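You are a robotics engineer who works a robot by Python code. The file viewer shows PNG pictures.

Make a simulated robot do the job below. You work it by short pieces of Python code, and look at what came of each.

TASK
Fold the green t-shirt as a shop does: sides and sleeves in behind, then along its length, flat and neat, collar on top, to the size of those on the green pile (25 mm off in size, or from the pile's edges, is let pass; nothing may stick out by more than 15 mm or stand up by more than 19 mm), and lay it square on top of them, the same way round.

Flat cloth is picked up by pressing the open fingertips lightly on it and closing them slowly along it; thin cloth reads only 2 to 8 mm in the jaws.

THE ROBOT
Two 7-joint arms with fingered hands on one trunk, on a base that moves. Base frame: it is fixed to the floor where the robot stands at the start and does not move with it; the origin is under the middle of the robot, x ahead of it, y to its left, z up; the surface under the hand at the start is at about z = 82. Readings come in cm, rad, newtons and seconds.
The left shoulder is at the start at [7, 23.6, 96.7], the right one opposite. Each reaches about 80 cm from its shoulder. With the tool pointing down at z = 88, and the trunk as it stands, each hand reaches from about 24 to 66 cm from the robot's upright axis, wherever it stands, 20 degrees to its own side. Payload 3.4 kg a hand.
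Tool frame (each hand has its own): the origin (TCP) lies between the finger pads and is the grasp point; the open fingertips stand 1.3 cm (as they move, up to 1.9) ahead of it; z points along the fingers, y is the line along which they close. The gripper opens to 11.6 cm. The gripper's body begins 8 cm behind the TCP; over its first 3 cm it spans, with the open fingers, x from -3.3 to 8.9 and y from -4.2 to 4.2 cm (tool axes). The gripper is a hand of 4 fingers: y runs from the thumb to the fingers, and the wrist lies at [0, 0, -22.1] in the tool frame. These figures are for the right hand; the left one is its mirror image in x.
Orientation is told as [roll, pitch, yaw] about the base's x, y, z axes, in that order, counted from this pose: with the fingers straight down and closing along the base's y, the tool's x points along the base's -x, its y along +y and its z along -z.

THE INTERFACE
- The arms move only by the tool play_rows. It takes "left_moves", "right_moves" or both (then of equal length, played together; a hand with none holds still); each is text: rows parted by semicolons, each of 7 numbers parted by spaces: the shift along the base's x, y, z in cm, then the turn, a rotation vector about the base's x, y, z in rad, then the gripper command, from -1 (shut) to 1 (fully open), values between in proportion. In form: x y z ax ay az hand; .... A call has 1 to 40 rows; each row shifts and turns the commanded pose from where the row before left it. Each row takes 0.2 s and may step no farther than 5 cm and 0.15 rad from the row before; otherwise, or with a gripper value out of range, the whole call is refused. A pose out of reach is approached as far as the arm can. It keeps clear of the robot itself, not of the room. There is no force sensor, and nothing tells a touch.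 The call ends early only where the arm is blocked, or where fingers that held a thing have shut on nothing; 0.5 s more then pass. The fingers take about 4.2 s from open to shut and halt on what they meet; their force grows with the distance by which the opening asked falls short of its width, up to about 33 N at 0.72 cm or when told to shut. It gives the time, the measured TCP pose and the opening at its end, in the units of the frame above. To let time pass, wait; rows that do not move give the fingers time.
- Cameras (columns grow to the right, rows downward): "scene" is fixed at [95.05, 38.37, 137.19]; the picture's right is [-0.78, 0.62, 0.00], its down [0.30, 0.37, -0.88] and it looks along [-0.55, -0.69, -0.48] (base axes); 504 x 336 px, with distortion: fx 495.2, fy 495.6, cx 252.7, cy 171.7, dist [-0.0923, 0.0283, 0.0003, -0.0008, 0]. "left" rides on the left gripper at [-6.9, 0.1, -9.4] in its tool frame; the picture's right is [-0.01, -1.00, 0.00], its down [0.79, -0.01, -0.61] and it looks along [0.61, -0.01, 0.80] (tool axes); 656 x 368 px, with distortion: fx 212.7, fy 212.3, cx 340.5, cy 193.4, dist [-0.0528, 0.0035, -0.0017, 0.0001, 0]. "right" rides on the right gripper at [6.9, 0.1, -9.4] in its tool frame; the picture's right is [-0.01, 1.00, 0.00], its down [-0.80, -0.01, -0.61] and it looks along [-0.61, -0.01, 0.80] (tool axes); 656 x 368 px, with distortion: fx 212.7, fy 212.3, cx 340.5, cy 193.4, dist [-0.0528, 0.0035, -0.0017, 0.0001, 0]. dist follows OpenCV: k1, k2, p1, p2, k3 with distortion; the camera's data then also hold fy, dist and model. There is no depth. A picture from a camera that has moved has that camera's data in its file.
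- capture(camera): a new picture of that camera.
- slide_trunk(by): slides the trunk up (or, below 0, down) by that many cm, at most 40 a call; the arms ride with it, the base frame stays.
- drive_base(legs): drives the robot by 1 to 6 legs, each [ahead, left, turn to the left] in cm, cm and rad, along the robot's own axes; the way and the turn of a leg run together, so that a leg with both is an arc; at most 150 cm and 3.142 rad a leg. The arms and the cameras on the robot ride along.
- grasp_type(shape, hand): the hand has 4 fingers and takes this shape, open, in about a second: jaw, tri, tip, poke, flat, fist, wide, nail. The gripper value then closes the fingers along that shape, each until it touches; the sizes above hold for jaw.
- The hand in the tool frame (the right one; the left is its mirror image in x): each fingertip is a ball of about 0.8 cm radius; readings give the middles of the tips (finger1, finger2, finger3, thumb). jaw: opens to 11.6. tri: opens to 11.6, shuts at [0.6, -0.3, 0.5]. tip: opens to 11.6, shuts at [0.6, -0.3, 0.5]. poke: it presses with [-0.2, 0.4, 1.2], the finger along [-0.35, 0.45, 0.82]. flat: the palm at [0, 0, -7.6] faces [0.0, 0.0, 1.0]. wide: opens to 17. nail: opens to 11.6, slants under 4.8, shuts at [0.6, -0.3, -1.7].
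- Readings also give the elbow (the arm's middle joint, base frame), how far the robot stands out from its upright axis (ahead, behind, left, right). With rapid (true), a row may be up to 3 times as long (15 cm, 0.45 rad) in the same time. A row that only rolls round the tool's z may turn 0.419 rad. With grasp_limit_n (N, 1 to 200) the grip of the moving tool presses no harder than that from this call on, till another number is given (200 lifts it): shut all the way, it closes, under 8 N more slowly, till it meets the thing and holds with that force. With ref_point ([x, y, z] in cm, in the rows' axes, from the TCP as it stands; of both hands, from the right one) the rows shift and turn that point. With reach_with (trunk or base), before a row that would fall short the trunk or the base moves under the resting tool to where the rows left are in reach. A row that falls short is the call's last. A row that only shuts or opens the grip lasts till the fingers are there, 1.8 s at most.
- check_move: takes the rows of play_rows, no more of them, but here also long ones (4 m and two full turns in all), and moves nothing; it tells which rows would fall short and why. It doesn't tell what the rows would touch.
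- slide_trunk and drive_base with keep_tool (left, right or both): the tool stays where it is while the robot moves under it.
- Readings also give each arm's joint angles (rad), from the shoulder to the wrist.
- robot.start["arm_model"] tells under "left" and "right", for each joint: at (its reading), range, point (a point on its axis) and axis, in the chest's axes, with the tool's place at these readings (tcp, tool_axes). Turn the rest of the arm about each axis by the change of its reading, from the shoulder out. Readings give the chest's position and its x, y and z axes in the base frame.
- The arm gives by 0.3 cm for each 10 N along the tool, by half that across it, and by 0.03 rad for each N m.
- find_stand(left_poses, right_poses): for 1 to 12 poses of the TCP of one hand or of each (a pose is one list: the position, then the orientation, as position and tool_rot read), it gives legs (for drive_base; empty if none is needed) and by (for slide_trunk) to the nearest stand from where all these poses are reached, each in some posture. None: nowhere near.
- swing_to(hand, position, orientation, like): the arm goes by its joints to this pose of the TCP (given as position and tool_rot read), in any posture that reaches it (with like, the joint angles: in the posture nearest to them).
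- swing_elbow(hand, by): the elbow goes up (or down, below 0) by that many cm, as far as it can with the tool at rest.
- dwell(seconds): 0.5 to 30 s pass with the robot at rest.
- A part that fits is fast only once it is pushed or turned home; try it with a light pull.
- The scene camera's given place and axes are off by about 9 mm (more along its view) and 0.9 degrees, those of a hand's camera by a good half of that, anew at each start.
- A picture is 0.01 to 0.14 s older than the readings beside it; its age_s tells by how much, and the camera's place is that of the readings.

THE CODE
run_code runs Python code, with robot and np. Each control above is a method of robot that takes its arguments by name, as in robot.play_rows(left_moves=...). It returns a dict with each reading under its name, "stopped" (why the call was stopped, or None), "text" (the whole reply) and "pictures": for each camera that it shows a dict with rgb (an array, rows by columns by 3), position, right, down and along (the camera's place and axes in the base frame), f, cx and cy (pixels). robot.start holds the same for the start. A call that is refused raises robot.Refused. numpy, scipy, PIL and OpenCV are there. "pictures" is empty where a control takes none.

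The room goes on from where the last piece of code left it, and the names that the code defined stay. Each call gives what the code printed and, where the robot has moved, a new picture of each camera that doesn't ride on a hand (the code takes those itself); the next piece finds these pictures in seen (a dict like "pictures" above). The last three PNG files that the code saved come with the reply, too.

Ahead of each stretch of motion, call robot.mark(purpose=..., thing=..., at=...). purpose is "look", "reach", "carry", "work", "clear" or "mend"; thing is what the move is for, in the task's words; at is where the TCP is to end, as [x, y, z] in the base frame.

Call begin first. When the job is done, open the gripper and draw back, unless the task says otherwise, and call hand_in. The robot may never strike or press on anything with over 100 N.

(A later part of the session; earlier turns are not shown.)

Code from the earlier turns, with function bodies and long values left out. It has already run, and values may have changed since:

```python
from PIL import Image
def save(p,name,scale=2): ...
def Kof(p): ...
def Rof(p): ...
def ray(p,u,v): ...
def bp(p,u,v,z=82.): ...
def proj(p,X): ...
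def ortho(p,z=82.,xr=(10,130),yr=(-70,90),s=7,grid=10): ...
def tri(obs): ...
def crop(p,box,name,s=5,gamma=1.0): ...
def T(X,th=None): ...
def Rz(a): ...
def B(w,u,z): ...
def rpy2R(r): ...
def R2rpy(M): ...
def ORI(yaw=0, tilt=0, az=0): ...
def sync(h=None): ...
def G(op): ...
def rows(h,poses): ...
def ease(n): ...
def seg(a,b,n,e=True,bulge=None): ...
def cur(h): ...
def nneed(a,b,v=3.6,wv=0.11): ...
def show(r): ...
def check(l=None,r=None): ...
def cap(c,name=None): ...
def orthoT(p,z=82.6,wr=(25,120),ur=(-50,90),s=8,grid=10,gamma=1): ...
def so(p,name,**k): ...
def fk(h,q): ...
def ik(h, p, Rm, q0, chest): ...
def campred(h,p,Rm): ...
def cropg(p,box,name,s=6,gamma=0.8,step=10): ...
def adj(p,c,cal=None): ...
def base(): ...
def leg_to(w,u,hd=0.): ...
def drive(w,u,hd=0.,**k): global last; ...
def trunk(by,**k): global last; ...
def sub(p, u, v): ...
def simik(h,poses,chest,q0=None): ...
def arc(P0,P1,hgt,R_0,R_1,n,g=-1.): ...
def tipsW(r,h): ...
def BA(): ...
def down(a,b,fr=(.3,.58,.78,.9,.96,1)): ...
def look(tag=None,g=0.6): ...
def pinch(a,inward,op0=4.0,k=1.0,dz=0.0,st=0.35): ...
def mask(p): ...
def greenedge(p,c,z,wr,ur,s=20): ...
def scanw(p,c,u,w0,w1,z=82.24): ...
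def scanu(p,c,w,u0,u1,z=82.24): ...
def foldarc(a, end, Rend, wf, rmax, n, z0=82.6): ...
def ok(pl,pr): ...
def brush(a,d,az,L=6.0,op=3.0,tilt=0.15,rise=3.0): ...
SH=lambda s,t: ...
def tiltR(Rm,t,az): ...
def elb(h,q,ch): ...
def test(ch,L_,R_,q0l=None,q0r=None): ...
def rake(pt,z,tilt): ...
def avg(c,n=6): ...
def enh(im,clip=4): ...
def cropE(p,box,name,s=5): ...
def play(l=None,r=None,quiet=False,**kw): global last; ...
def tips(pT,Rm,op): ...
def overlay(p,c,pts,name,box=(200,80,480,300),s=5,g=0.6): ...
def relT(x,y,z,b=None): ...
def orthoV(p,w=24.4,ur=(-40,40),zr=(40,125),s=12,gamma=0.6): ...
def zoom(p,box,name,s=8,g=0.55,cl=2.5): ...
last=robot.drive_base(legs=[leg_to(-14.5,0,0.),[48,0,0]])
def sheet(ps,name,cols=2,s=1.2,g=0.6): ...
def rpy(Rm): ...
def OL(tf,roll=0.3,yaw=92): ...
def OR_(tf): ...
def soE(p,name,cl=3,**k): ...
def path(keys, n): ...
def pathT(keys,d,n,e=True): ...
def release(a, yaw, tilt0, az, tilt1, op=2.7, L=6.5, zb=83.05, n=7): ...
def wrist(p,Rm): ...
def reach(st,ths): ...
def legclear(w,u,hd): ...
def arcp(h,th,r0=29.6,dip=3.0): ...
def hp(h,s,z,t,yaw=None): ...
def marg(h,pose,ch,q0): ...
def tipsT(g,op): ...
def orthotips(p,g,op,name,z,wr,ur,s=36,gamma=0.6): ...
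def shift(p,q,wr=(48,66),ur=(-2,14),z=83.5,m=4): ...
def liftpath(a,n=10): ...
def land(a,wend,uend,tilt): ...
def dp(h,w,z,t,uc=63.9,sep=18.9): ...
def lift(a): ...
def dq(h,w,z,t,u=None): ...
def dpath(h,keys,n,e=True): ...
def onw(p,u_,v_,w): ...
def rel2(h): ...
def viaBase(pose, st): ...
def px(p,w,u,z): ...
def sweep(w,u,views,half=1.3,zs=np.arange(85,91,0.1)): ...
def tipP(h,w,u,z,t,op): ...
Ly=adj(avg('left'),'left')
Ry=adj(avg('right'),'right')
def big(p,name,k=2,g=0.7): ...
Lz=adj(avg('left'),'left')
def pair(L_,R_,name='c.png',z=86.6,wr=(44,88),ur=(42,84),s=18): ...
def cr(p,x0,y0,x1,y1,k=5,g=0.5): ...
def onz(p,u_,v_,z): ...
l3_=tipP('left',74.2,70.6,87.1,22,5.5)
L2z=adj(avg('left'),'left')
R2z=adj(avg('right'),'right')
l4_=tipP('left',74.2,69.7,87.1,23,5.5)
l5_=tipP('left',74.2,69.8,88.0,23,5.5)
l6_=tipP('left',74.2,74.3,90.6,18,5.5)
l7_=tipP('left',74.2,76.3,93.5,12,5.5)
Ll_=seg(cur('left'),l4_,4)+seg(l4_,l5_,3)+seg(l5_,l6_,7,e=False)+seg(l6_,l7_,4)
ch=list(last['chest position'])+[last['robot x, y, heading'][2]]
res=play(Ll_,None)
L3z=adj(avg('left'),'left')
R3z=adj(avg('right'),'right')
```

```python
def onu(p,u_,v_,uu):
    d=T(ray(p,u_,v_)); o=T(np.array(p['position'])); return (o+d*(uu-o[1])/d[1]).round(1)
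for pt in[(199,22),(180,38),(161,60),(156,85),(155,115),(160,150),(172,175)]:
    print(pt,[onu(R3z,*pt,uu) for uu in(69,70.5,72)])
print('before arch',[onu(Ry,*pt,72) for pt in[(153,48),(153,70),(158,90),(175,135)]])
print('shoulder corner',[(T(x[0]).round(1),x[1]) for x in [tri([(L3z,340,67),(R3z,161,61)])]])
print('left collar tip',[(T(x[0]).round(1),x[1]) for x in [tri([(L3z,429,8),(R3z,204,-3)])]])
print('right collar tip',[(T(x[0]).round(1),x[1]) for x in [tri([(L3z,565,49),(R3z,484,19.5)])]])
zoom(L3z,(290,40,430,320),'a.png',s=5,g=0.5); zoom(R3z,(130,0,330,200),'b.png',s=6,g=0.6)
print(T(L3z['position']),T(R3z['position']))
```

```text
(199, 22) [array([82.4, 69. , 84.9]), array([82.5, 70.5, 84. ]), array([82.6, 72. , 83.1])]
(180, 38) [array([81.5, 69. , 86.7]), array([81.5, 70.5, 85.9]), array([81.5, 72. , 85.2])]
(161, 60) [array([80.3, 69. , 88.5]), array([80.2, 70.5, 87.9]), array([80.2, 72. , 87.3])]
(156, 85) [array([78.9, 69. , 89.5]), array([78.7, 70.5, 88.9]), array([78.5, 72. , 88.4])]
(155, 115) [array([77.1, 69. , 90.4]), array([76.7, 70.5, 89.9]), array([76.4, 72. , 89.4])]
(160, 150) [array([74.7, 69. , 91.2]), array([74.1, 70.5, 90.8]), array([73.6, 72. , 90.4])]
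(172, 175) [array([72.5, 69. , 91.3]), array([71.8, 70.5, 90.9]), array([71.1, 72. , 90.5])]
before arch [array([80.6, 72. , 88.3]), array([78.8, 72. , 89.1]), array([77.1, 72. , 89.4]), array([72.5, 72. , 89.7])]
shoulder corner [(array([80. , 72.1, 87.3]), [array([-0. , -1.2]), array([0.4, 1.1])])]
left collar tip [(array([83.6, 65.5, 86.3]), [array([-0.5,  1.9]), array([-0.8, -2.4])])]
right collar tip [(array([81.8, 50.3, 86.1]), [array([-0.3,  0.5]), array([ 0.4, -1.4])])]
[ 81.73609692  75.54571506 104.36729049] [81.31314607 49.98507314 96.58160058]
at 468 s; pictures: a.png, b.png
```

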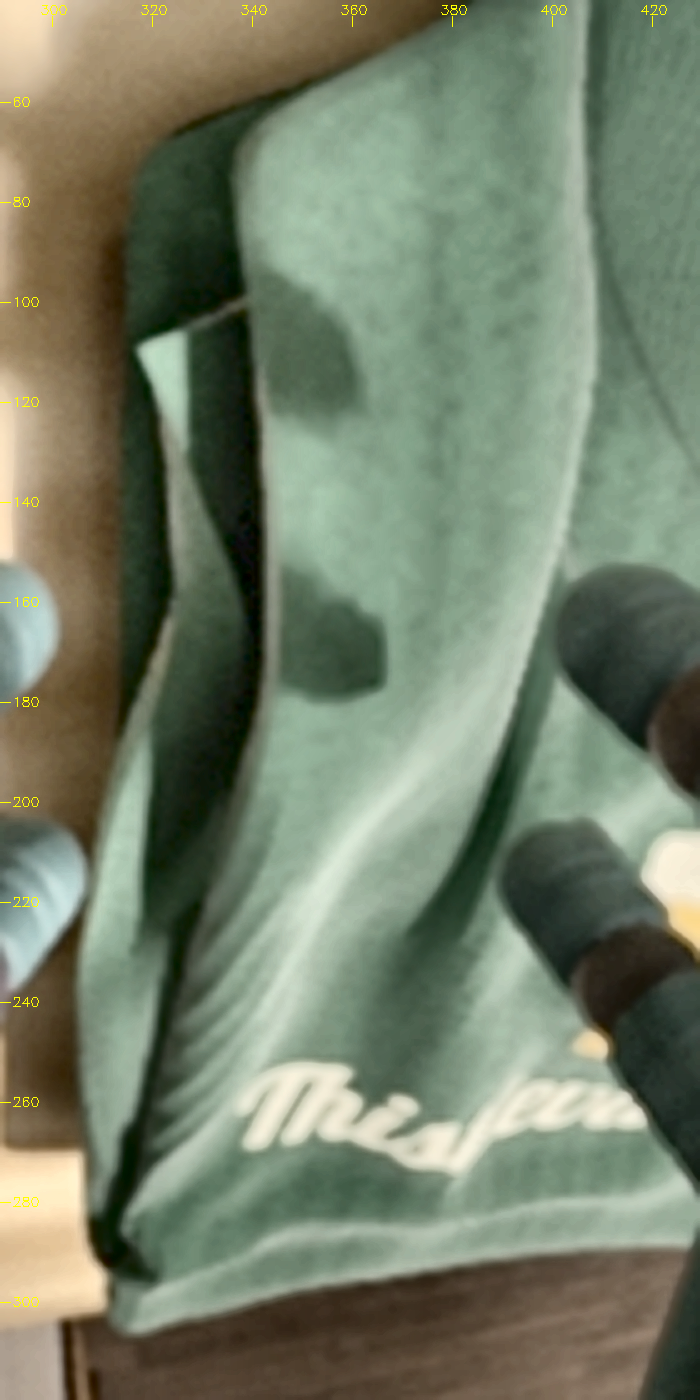

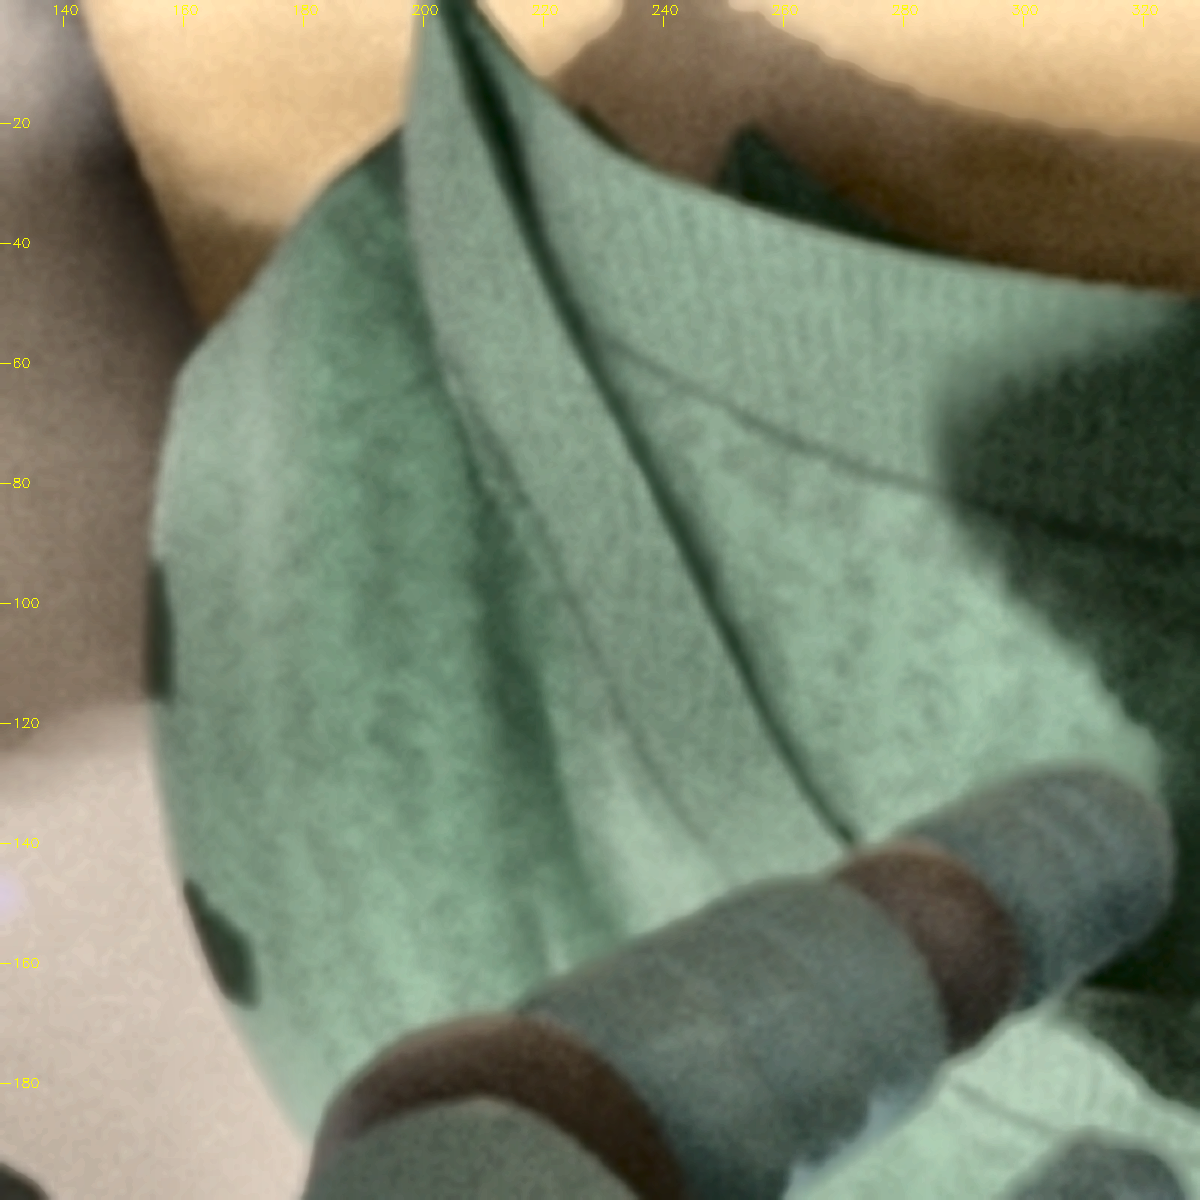

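```python
p0=tipP('left',72.6,70.9,92.2,2,2.7); p1=tipP('left',72.6,71.1,91.0,2,2.7); p2=tipP('left',72.6,72.0,89.2,2,2.7); p3=tipP('left',72.6,72.5,88.0,2,2.7); p4=tipP('left',73.4,73.6,93.5,6,2.7)
Ll_=seg(cur('left'),p0,7,bulge=(0,0,0.6))+[p1]+seg(p1,p2,3,e=False)+seg(p2,p3,4)+[p3,p3]; ok(Ll_,None)
robot.mark(purpose='mend',thing='green t-shirt: pat the left shoulder flat',at=list(map(float,p3[0])))
res=play(Ll_,None); print(res['left_fingertips'])
L4z=adj(avg('left'),'left'); R4z=adj(avg('right'),'right')
big(L4z,'a.png',g=0.55); big(R4z,'b.png',g=0.55)
pair(L3z,L4z,wr=(44,86),ur=(58,84),s=24)
```

```text
t 471.9 stopped None base [38.59, 20.21, 0.244] chest z 122.77
  left T [72.39 70.38 88.77] cmd [72.6  70.37 88.57] rot [-0.035, -0.007, -0.251] open 2.62 q [1.283, 0.565, -1.499, 1.304, -1.752, 1.41, -1.326] elb [ 42.  76. 116.]
  right T [75.17 54.48 88.53] cmd [75.3  54.31 88.03] rot [-0.527, -0.003, 2.889] open 2.18 q [1.007, 0.513, -1.358, 1.688, -2.093, 1.019, 0.066] elb [ 74.  13. 110.]
[[-1.86, 2.09, 0.44], [1.93, 2.15, 0.54], [1.87, -2.08, 0.53], [-1.96, -2.08, 0.56]]
at 472 s; pictures: scene, a.png, b.png, c.png
```

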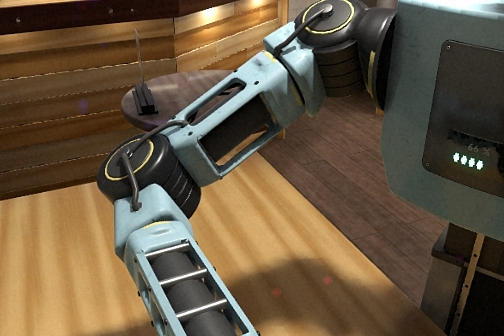

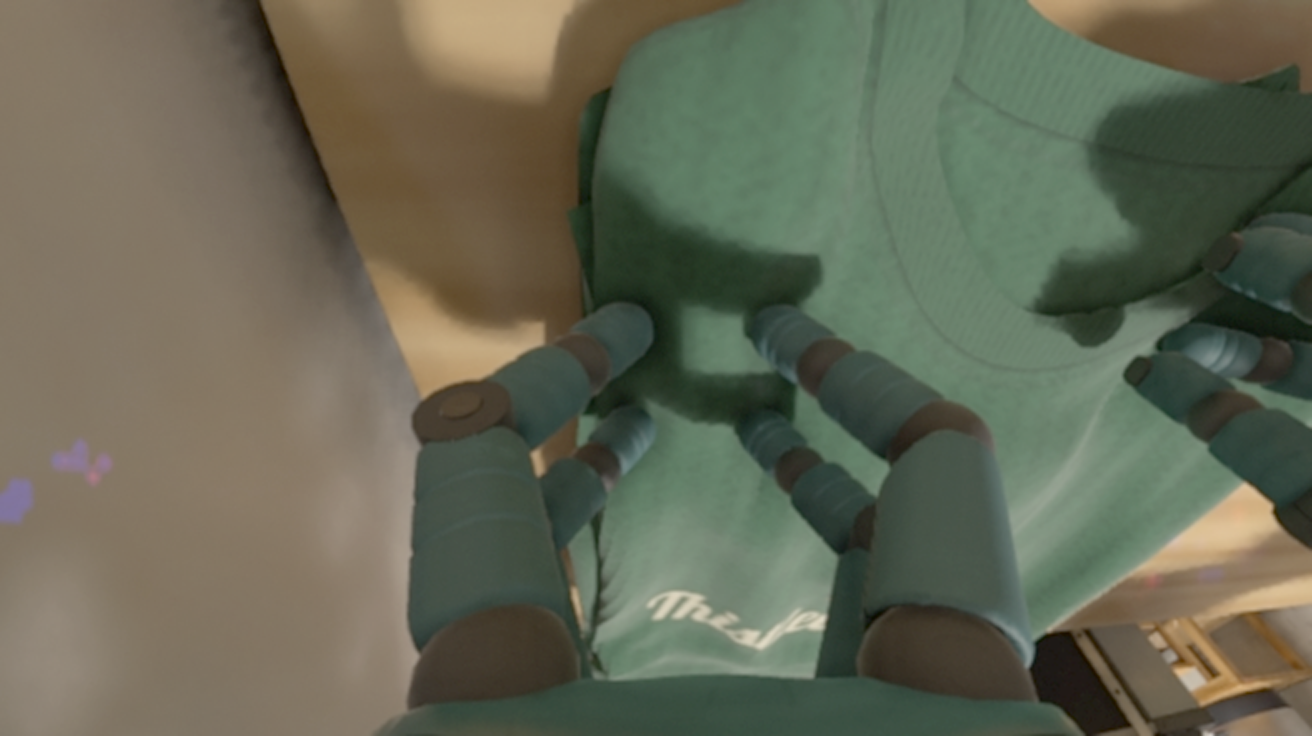

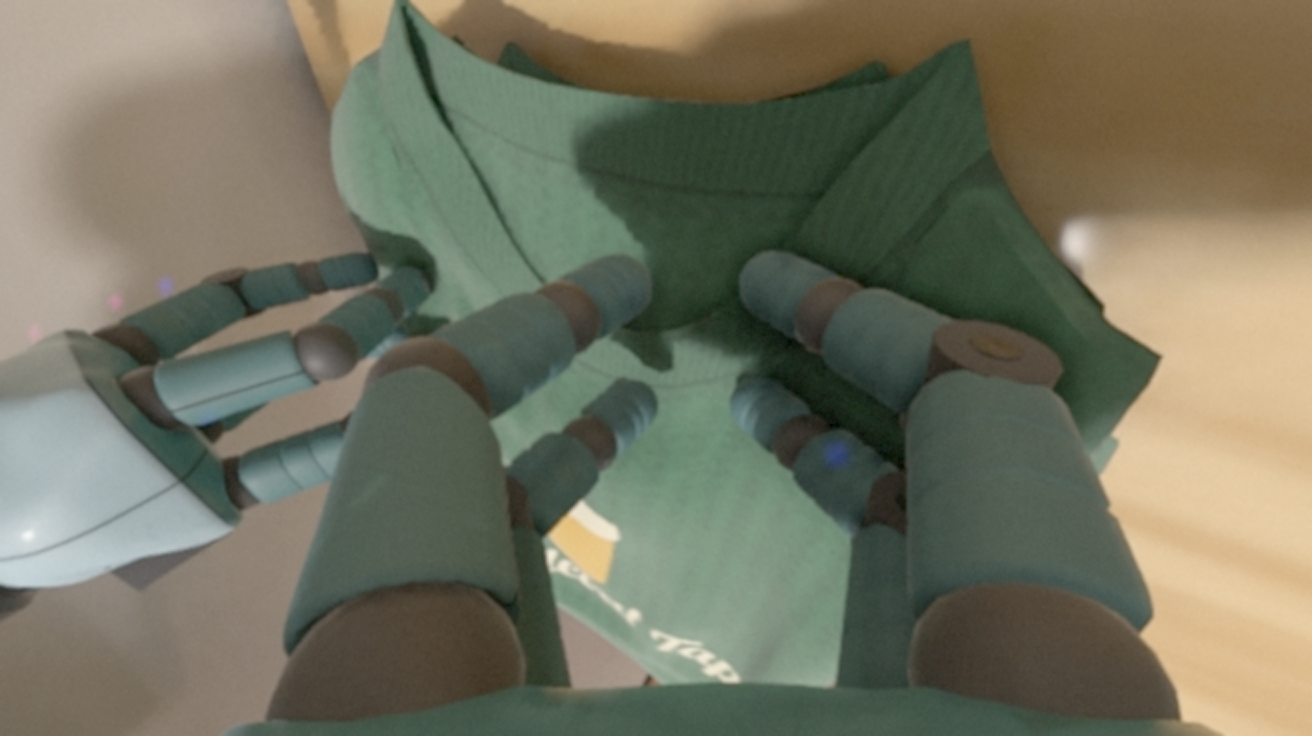

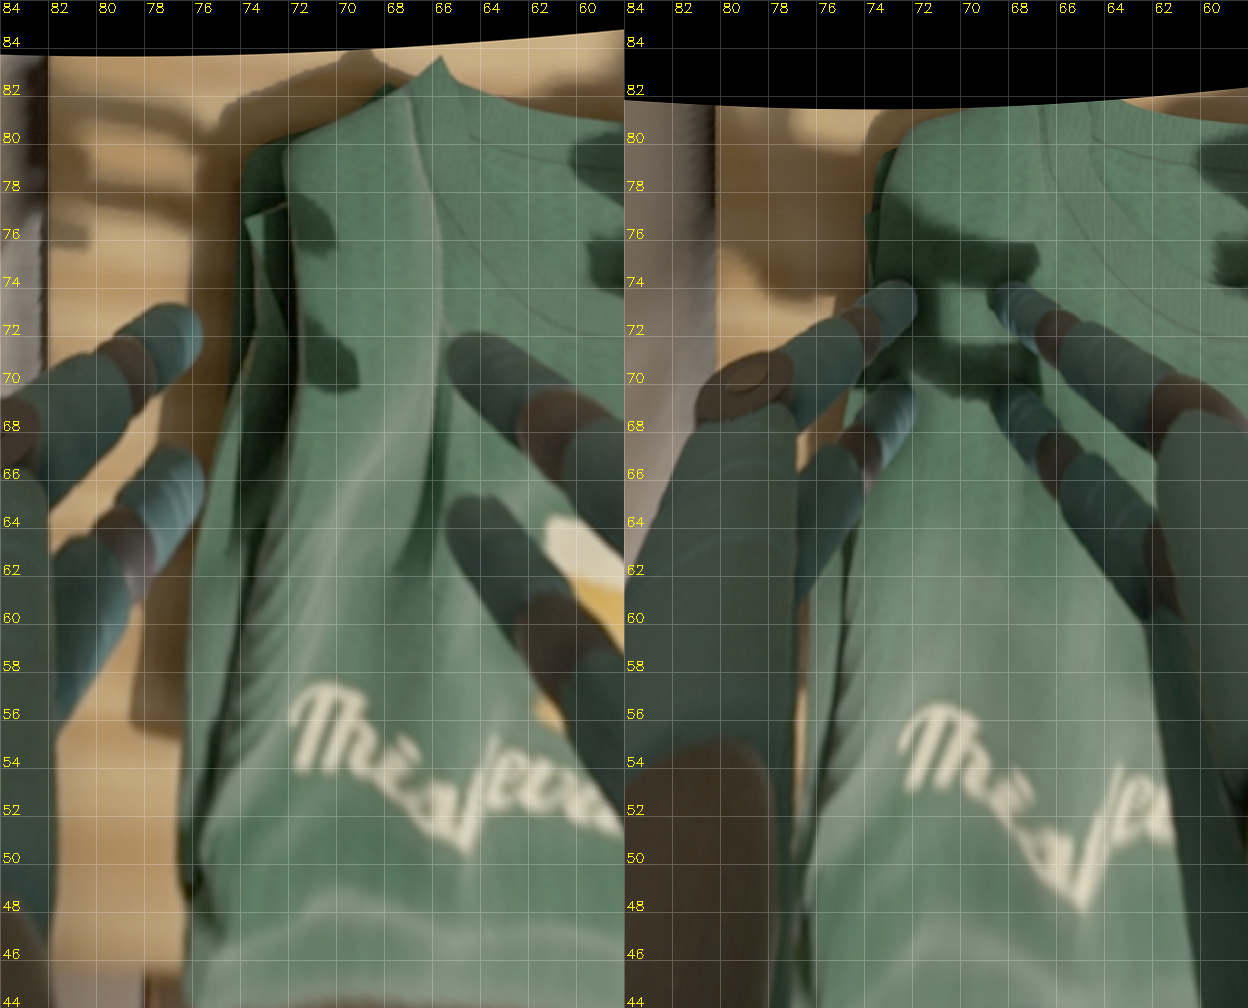

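```python
p3b=tipP('left',72.6,72.6,87.35,2,2.7); p4=tipP('left',74.6,73.0,93.0,5,2.7)
pu=tipP('left',72.6,72.6,90.0,2,2.7)
Ll_=seg(cur('left'),p3b,3)+[p3b,p3b]+seg(p3b,pu,4,e=False)+seg(pu,p4,4); ok(Ll_,None)
robot.mark(purpose='mend',thing='green t-shirt: pat the left shoulder flat',at=list(map(float,p4[0])))
res=play(Ll_,None); print(res['left_fingertips'])
L5z=adj(avg('left'),'left'); R5z=adj(avg('right'),'right')
big(L5z,'a.png',g=0.55); big(R5z,'b.png',g=0.55)
pair(L3z,L5z,wr=(44,86),ur=(58,84),s=24)
```

```text
t 475.6 stopped None base [38.59, 20.21, 0.244] chest z 122.77
  left T [74.43 70.93 93.81] cmd [74.6  70.9  93.69] rot [-0.087, -0.005, -0.25] open 2.65 q [1.36, 0.518, -1.44, 1.197, -1.667, 1.504, -1.4] elb [ 44.  75. 118.]
  right T [75.18 54.51 88.54] cmd [75.3  54.31 88.03] rot [-0.527, -0.003, 2.889] open 2.18 q [1.007, 0.513, -1.358, 1.688, -2.093, 1.019, 0.066] elb [ 74.  13. 110.]
[[-1.86, 2.09, 0.44], [1.93, 2.15, 0.54], [1.87, -2.08, 0.53], [-1.94, -2.18, 0.52]]
at 479 s; pictures: scene, a.png, b.png, c.png
```

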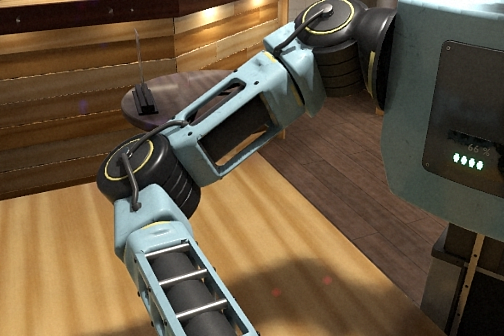

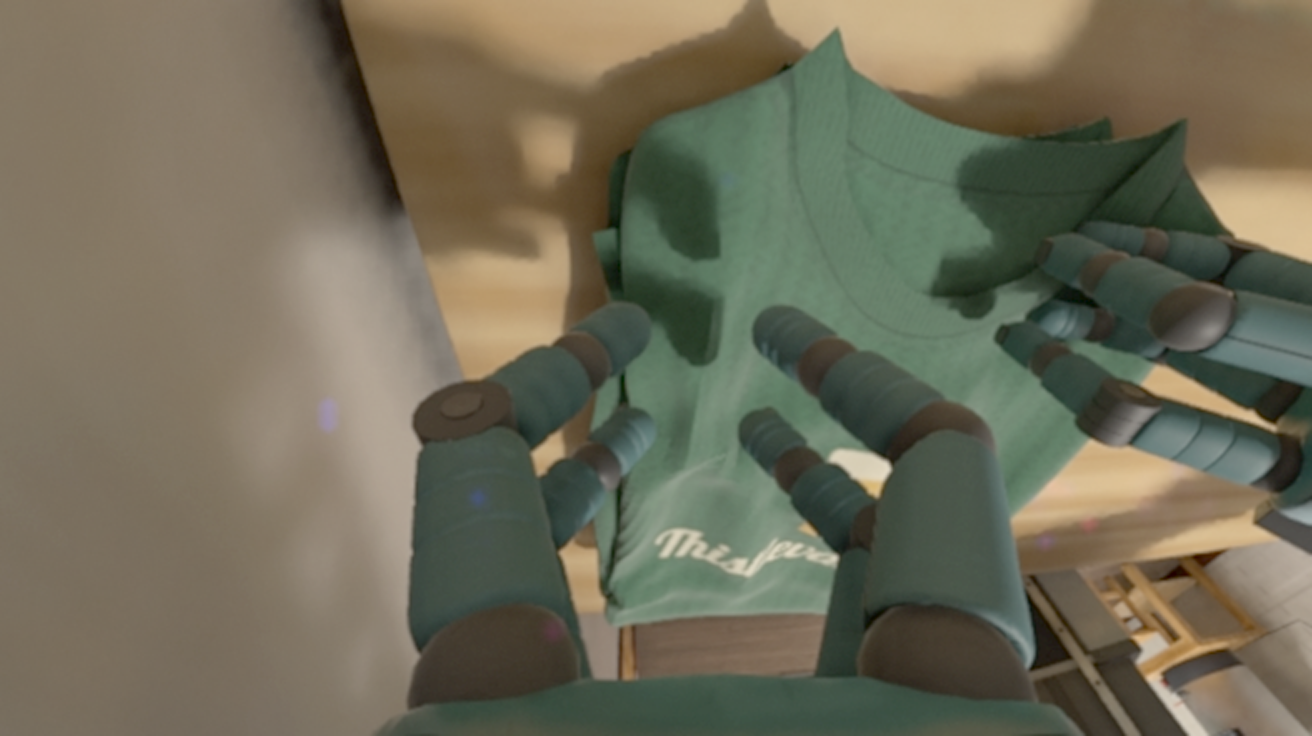

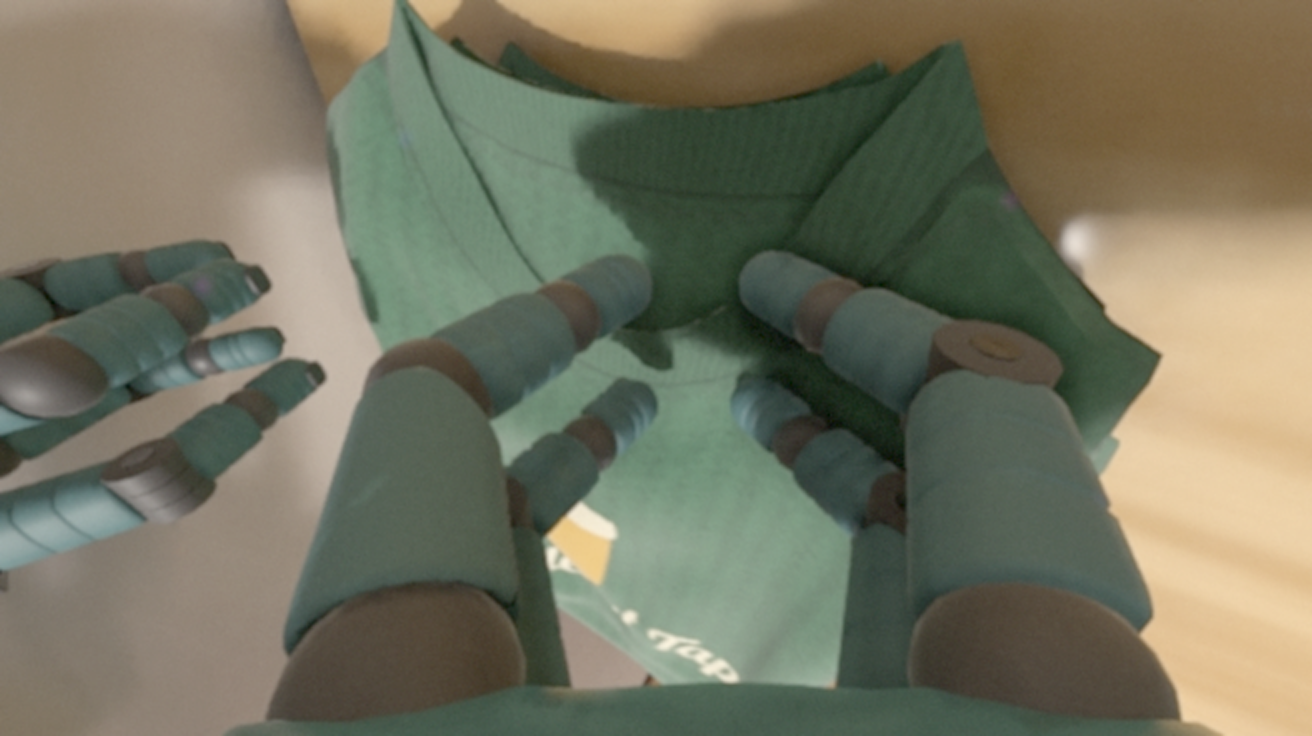

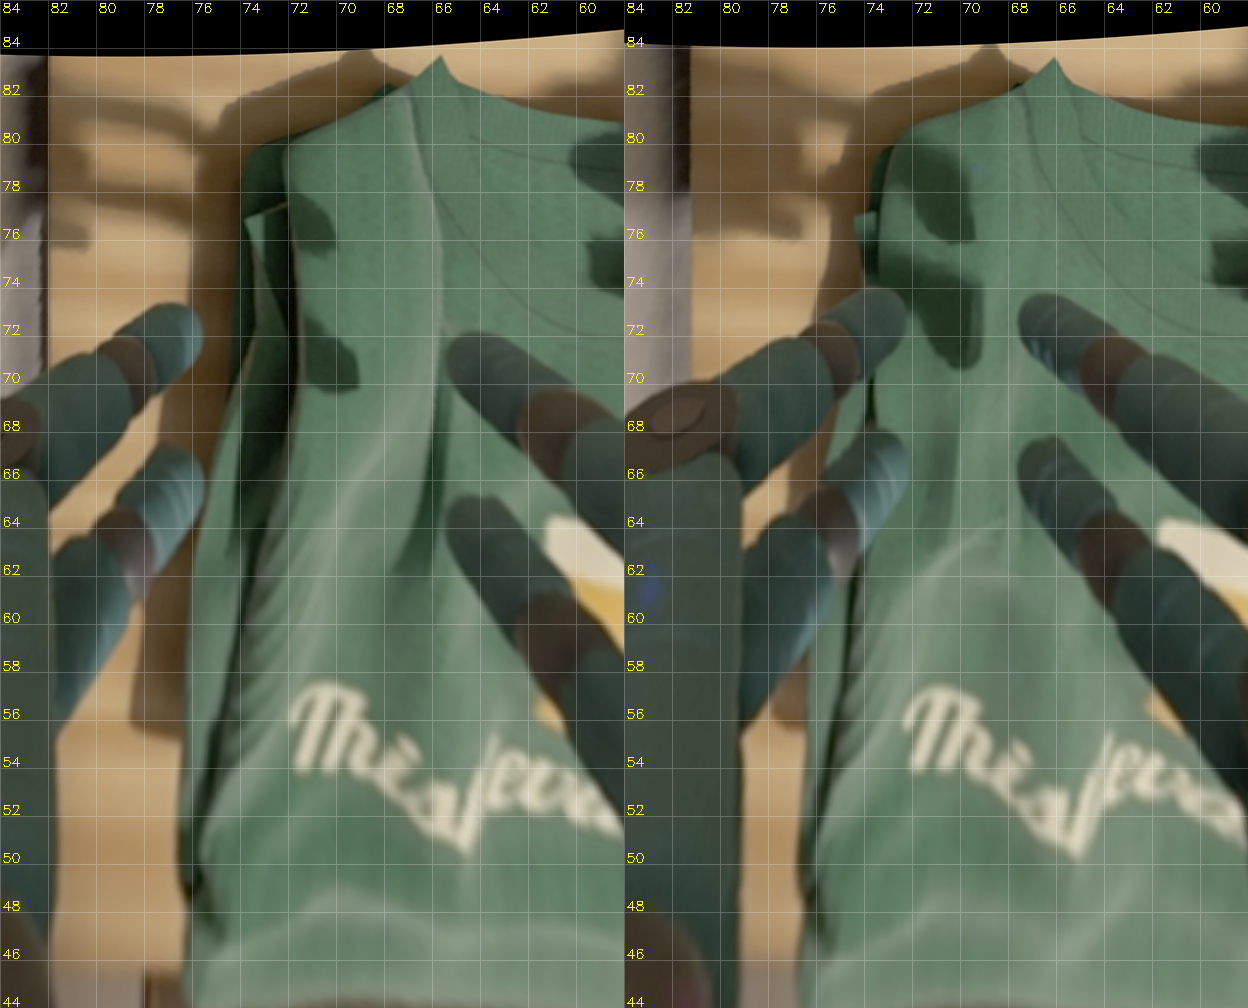

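```python
ru=tipP('right',75.3,53,89.6,30,2.0); rv=tipP('right',75.3,47.5,95,25,2.0)
Rr_=seg(cur('right'),ru,4,e=False)+seg(ru,rv,6); ok(None,Rr_)
robot.mark(purpose='mend',thing='green pile: to its right side, to set it back',at=list(map(float,rv[0])))
res=play(None,Rr_)
L6z=adj(avg('left'),'left'); R6z=adj(avg('right'),'right')
big(L6z,'a.png',g=0.55); big(R6z,'b.png',g=0.55)
pair(L6z,R6z,z=87,wr=(42,86),ur=(40,82),s=19)
print(T(L6z['position']),T(R6z['position']))
```

```text
t 484.2 stopped None base [38.59, 20.21, 0.244] chest z 122.81
  left T [74.53 70.9  93.75] cmd [74.6  70.9  93.69] rot [-0.087, -0.005, -0.25] open 2.65 q [1.358, 0.518, -1.442, 1.199, -1.667, 1.504, -1.4] elb [ 44.  75. 118.]
  right T [75.2  49.01 96.32] cmd [75.3  48.92 96.21] rot [-0.436, 0.0, 2.885] open 2.14 q [1.143, 0.679, -1.295, 1.936, -1.939, 1.25, 0.131] elb [ 76.   9. 114.]
[ 82.24038061  72.34725958 103.49954588] [ 81.28966138  45.23275391 104.75402447]
at 484 s; pictures: scene, a.png, b.png, c.png
```

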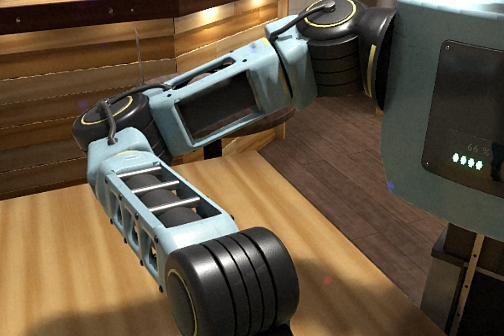

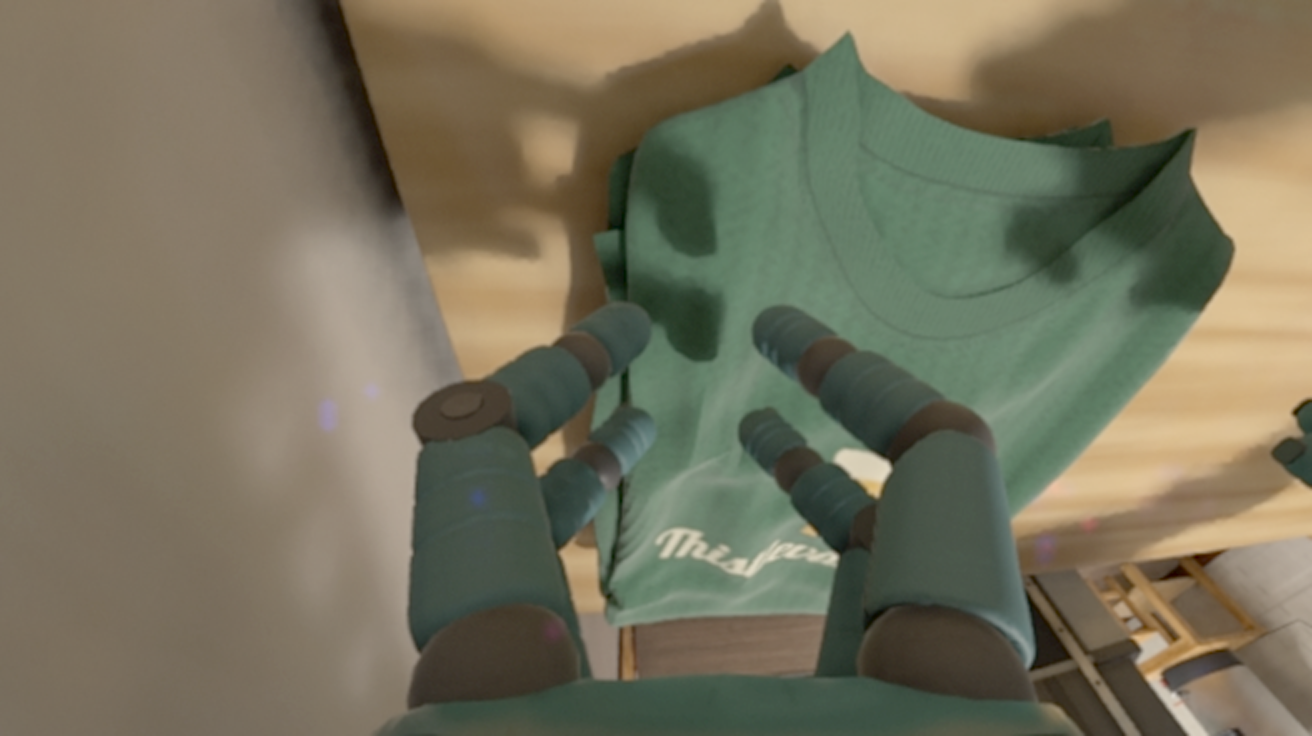

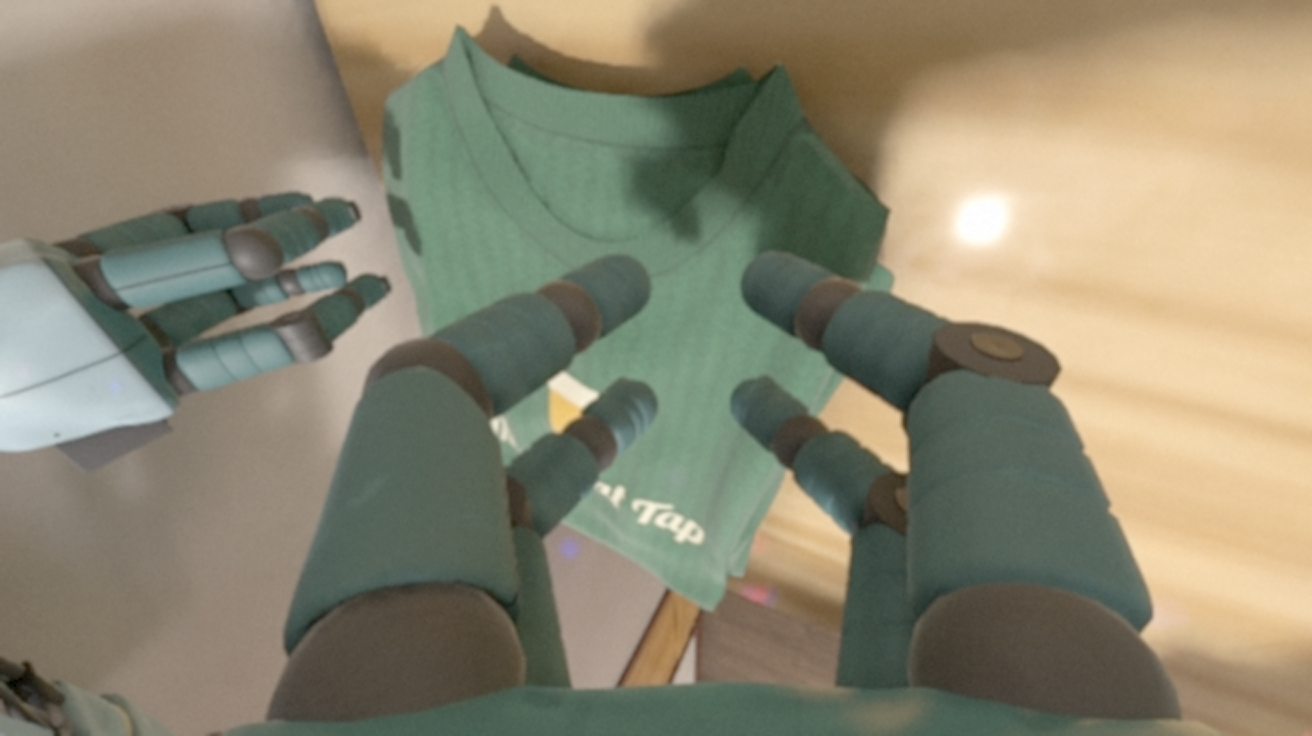

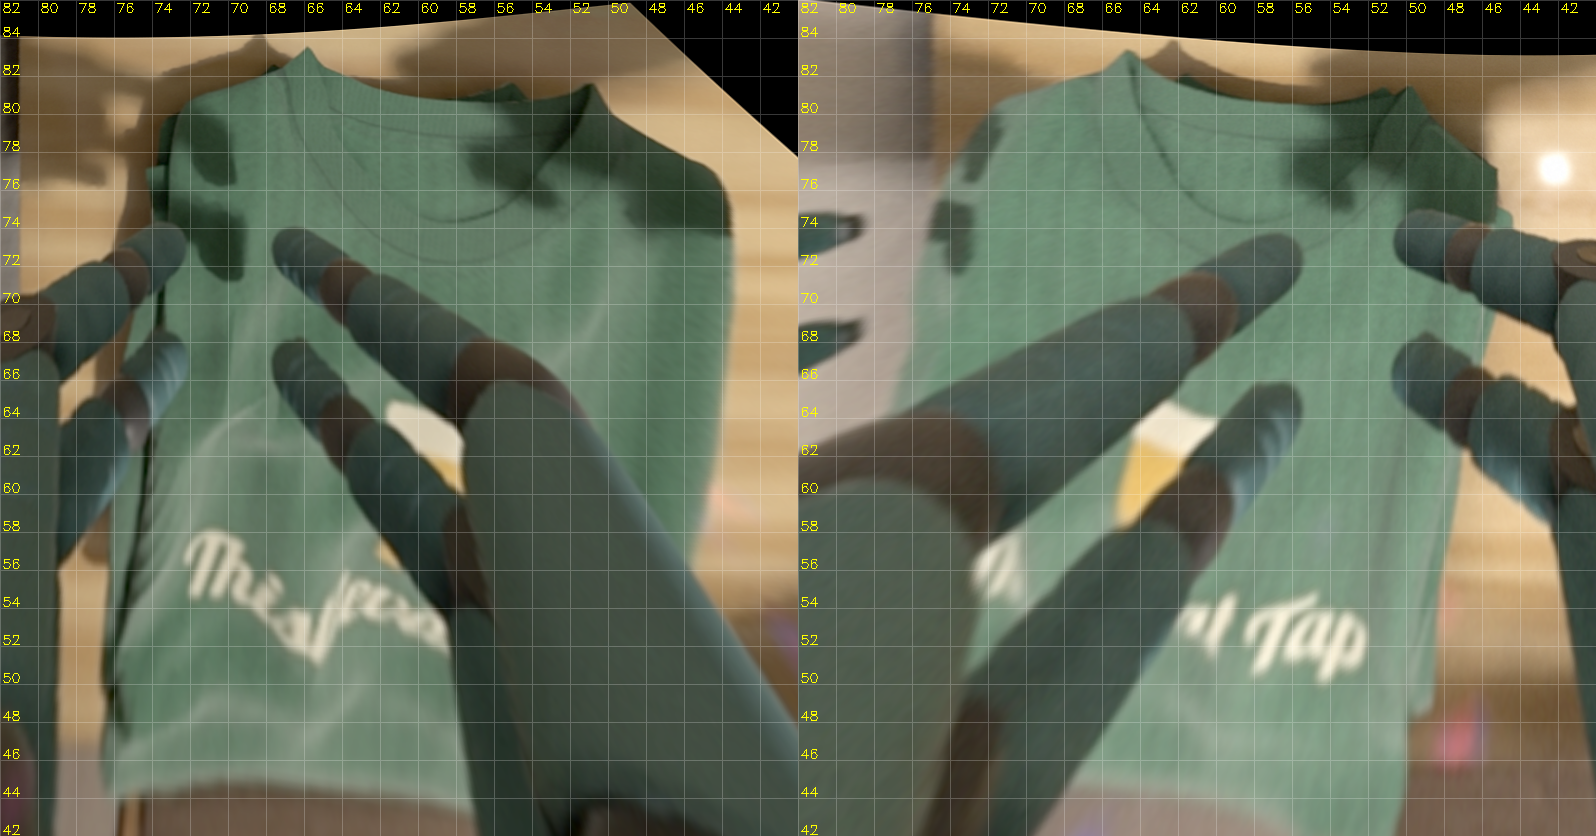

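```python
def sil(p,rows_,side,x0,x1):
    a=p['rgb'].astype('f4'); g=a[...,1]-0.5*(a[...,0]+a[...,2]); gr=(a[...,1]-a[...,0])/(a.sum(2)+10); out=[]
    for y in rows_:
        m=gr[y,x0:x1]>0.03; idx=np.where(m)[0]
        if len(idx): out.append((x0+(idx[0]-.5 if side=='l' else idx[-1]+.5),y))
    return out
print('left silhouette from right cam')
for pt in sil(R6z,range(45,170,10),'l',188,260): print(pt,[onu(R6z,*pt,uu).tolist() for uu in(70,71.5,73)])
print('R5z')
for pt in sil(R5z,range(50,175,15),'l',160,260): print(pt,[onu(R5z,*pt,uu).tolist() for uu in(70,71.5,73)])
print('right silhouette from left cam')
for pt in sil(L6z,range(110,255,15),'r',500,630): print(pt,[onu(L6z,*pt,uu).tolist() for uu in(46,47.5,49,50.5)])
zoom(R6z,(340,20,460,310),'a.png',s=5,g=0.55); zoom(L6z,(280,40,400,320),'b.png',s=5,g=0.55)
Image.fromarray(np.hstack([np.array(Image.open('b.png'))[:1400],np.array(Image.open('a.png'))[:1400]])).save('c.png')
```

```text
left silhouette from right cam
(np.float64(198.5), 45) [[81.0, 70.0, 87.2], [81.0, 71.5, 86.1], [81.0, 73.0, 85.0]]
(np.float64(192.5), 55) [[80.2, 70.0, 88.2], [80.1, 71.5, 87.2], [80.0, 73.0, 86.2]]
(np.float64(192.5), 65) [[79.3, 70.0, 88.6], [79.2, 71.5, 87.6], [79.0, 73.0, 86.6]]
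(np.float64(192.5), 75) [[78.4, 70.0, 89.0], [78.2, 71.5, 88.0], [78.0, 73.0, 87.1]]
(np.float64(191.5), 85) [[77.5, 70.0, 89.5], [77.3, 71.5, 88.6], [77.0, 73.0, 87.6]]
(np.float64(193.5), 95) [[76.5, 70.0, 89.7], [76.2, 71.5, 88.8], [75.9, 73.0, 87.8]]
(np.float64(195.5), 105) [[75.5, 70.0, 89.9], [75.1, 71.5, 89.0], [74.8, 73.0, 88.1]]
(np.float64(197.5), 115) [[74.5, 70.0, 90.1], [74.0, 71.5, 89.2], [73.6, 73.0, 88.3]]
(np.float64(199.5), 125) [[73.4, 70.0, 90.3], [72.9, 71.5, 89.4], [72.4, 73.0, 88.5]]
(np.float64(202.5), 135) [[72.2, 70.0, 90.4], [71.7, 71.5, 89.5], [71.1, 73.0, 88.7]]
(np.float64(187.5), 145) [[71.8, 70.0, 92.5], [71.3, 71.5, 91.8], [70.7, 73.0, 91.0]]
(np.float64(208.5), 155) [[69.7, 70.0, 90.7], [69.0, 71.5, 89.8], [68.3, 73.0, 88.9]]
(np.float64(211.5), 165) [[68.4, 70.0, 90.8], [67.6, 71.5, 89.9], [66.8, 73.0, 89.1]]
R5z
(np.float64(167.5), 50) [[80.8, 70.0, 87.4], [80.8, 71.5, 86.8], [80.8, 73.0, 86.1]]
(np.float64(164.5), 65) [[79.9, 70.0, 88.0], [79.8, 71.5, 87.4], [79.7, 73.0, 86.8]]
(np.float64(165.5), 80) [[79.0, 70.0, 88.4], [78.8, 71.5, 87.8], [78.6, 73.0, 87.2]]
(np.float64(167.5), 95) [[78.0, 70.0, 88.7], [77.7, 71.5, 88.1], [77.5, 73.0, 87.5]]
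(np.float64(169.5), 110) [[76.9, 70.0, 89.0], [76.6, 71.5, 88.4], [76.3, 73.0, 87.9]]
(np.float64(173.5), 125) [[75.8, 70.0, 89.2], [75.4, 71.5, 88.7], [74.9, 73.0, 88.1]]
(np.float64(178.5), 140) [[74.5, 70.0, 89.4], [74.0, 71.5, 88.8], [73.5, 73.0, 88.3]]
(np.float64(182.5), 155) [[73.3, 70.0, 89.6], [72.6, 71.5, 89.1], [72.0, 73.0, 88.5]]
(np.float64(188.5), 170) [[71.8, 70.0, 89.7], [71.1, 71.5, 89.2], [70.4, 73.0, 88.7]]
right silhouette from left cam
(np.float64(605.5), 110) [[78.0, 46.0, 86.4], [78.2, 47.5, 87.3], [78.5, 49.0, 88.3], [78.7, 50.5, 89.3]]
(np.float64(614.5), 125) [[77.1, 46.0, 87.8], [77.4, 47.5, 88.7], [77.7, 49.0, 89.6], [78.0, 50.5, 90.5]]
(np.float64(609.5), 140) [[75.8, 46.0, 88.2], [76.2, 47.5, 89.1], [76.5, 49.0, 90.0], [76.9, 50.5, 90.8]]
(np.float64(599.5), 155) [[74.3, 46.0, 88.3], [74.8, 47.5, 89.2], [75.2, 49.0, 90.1], [75.7, 50.5, 90.9]]
(np.float64(589.5), 170) [[72.7, 46.0, 88.4], [73.2, 47.5, 89.3], [73.8, 49.0, 90.2], [74.3, 50.5, 91.0]]
(np.float64(576.5), 185) [[70.8, 46.0, 88.3], [71.4, 47.5, 89.2], [72.1, 49.0, 90.1], [72.7, 50.5, 90.9]]
(np.float64(563.5), 200) [[68.7, 46.0, 88.2], [69.5, 47.5, 89.1], [70.2, 49.0, 90.0], [71.0, 50.5, 90.8]]
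(np.float64(549.5), 215) [[66.3, 46.0, 88.1], [67.2, 47.5, 88.9], [68.1, 49.0, 89.8], [69.0, 50.5, 90.7]]
(np.float64(535.5), 230) [[63.5, 46.0, 87.9], [64.6, 47.5, 88.8], [65.7, 49.0, 89.7], [66.7, 50.5, 90.5]]
(np.float64(520.5), 245) [[60.3, 46.0, 87.6], [61.5, 47.5, 88.5], [62.8, 49.0, 89.4], [64.0, 50.5, 90.3]]
at 484 s; pictures: a.png, b.png, c.png
```

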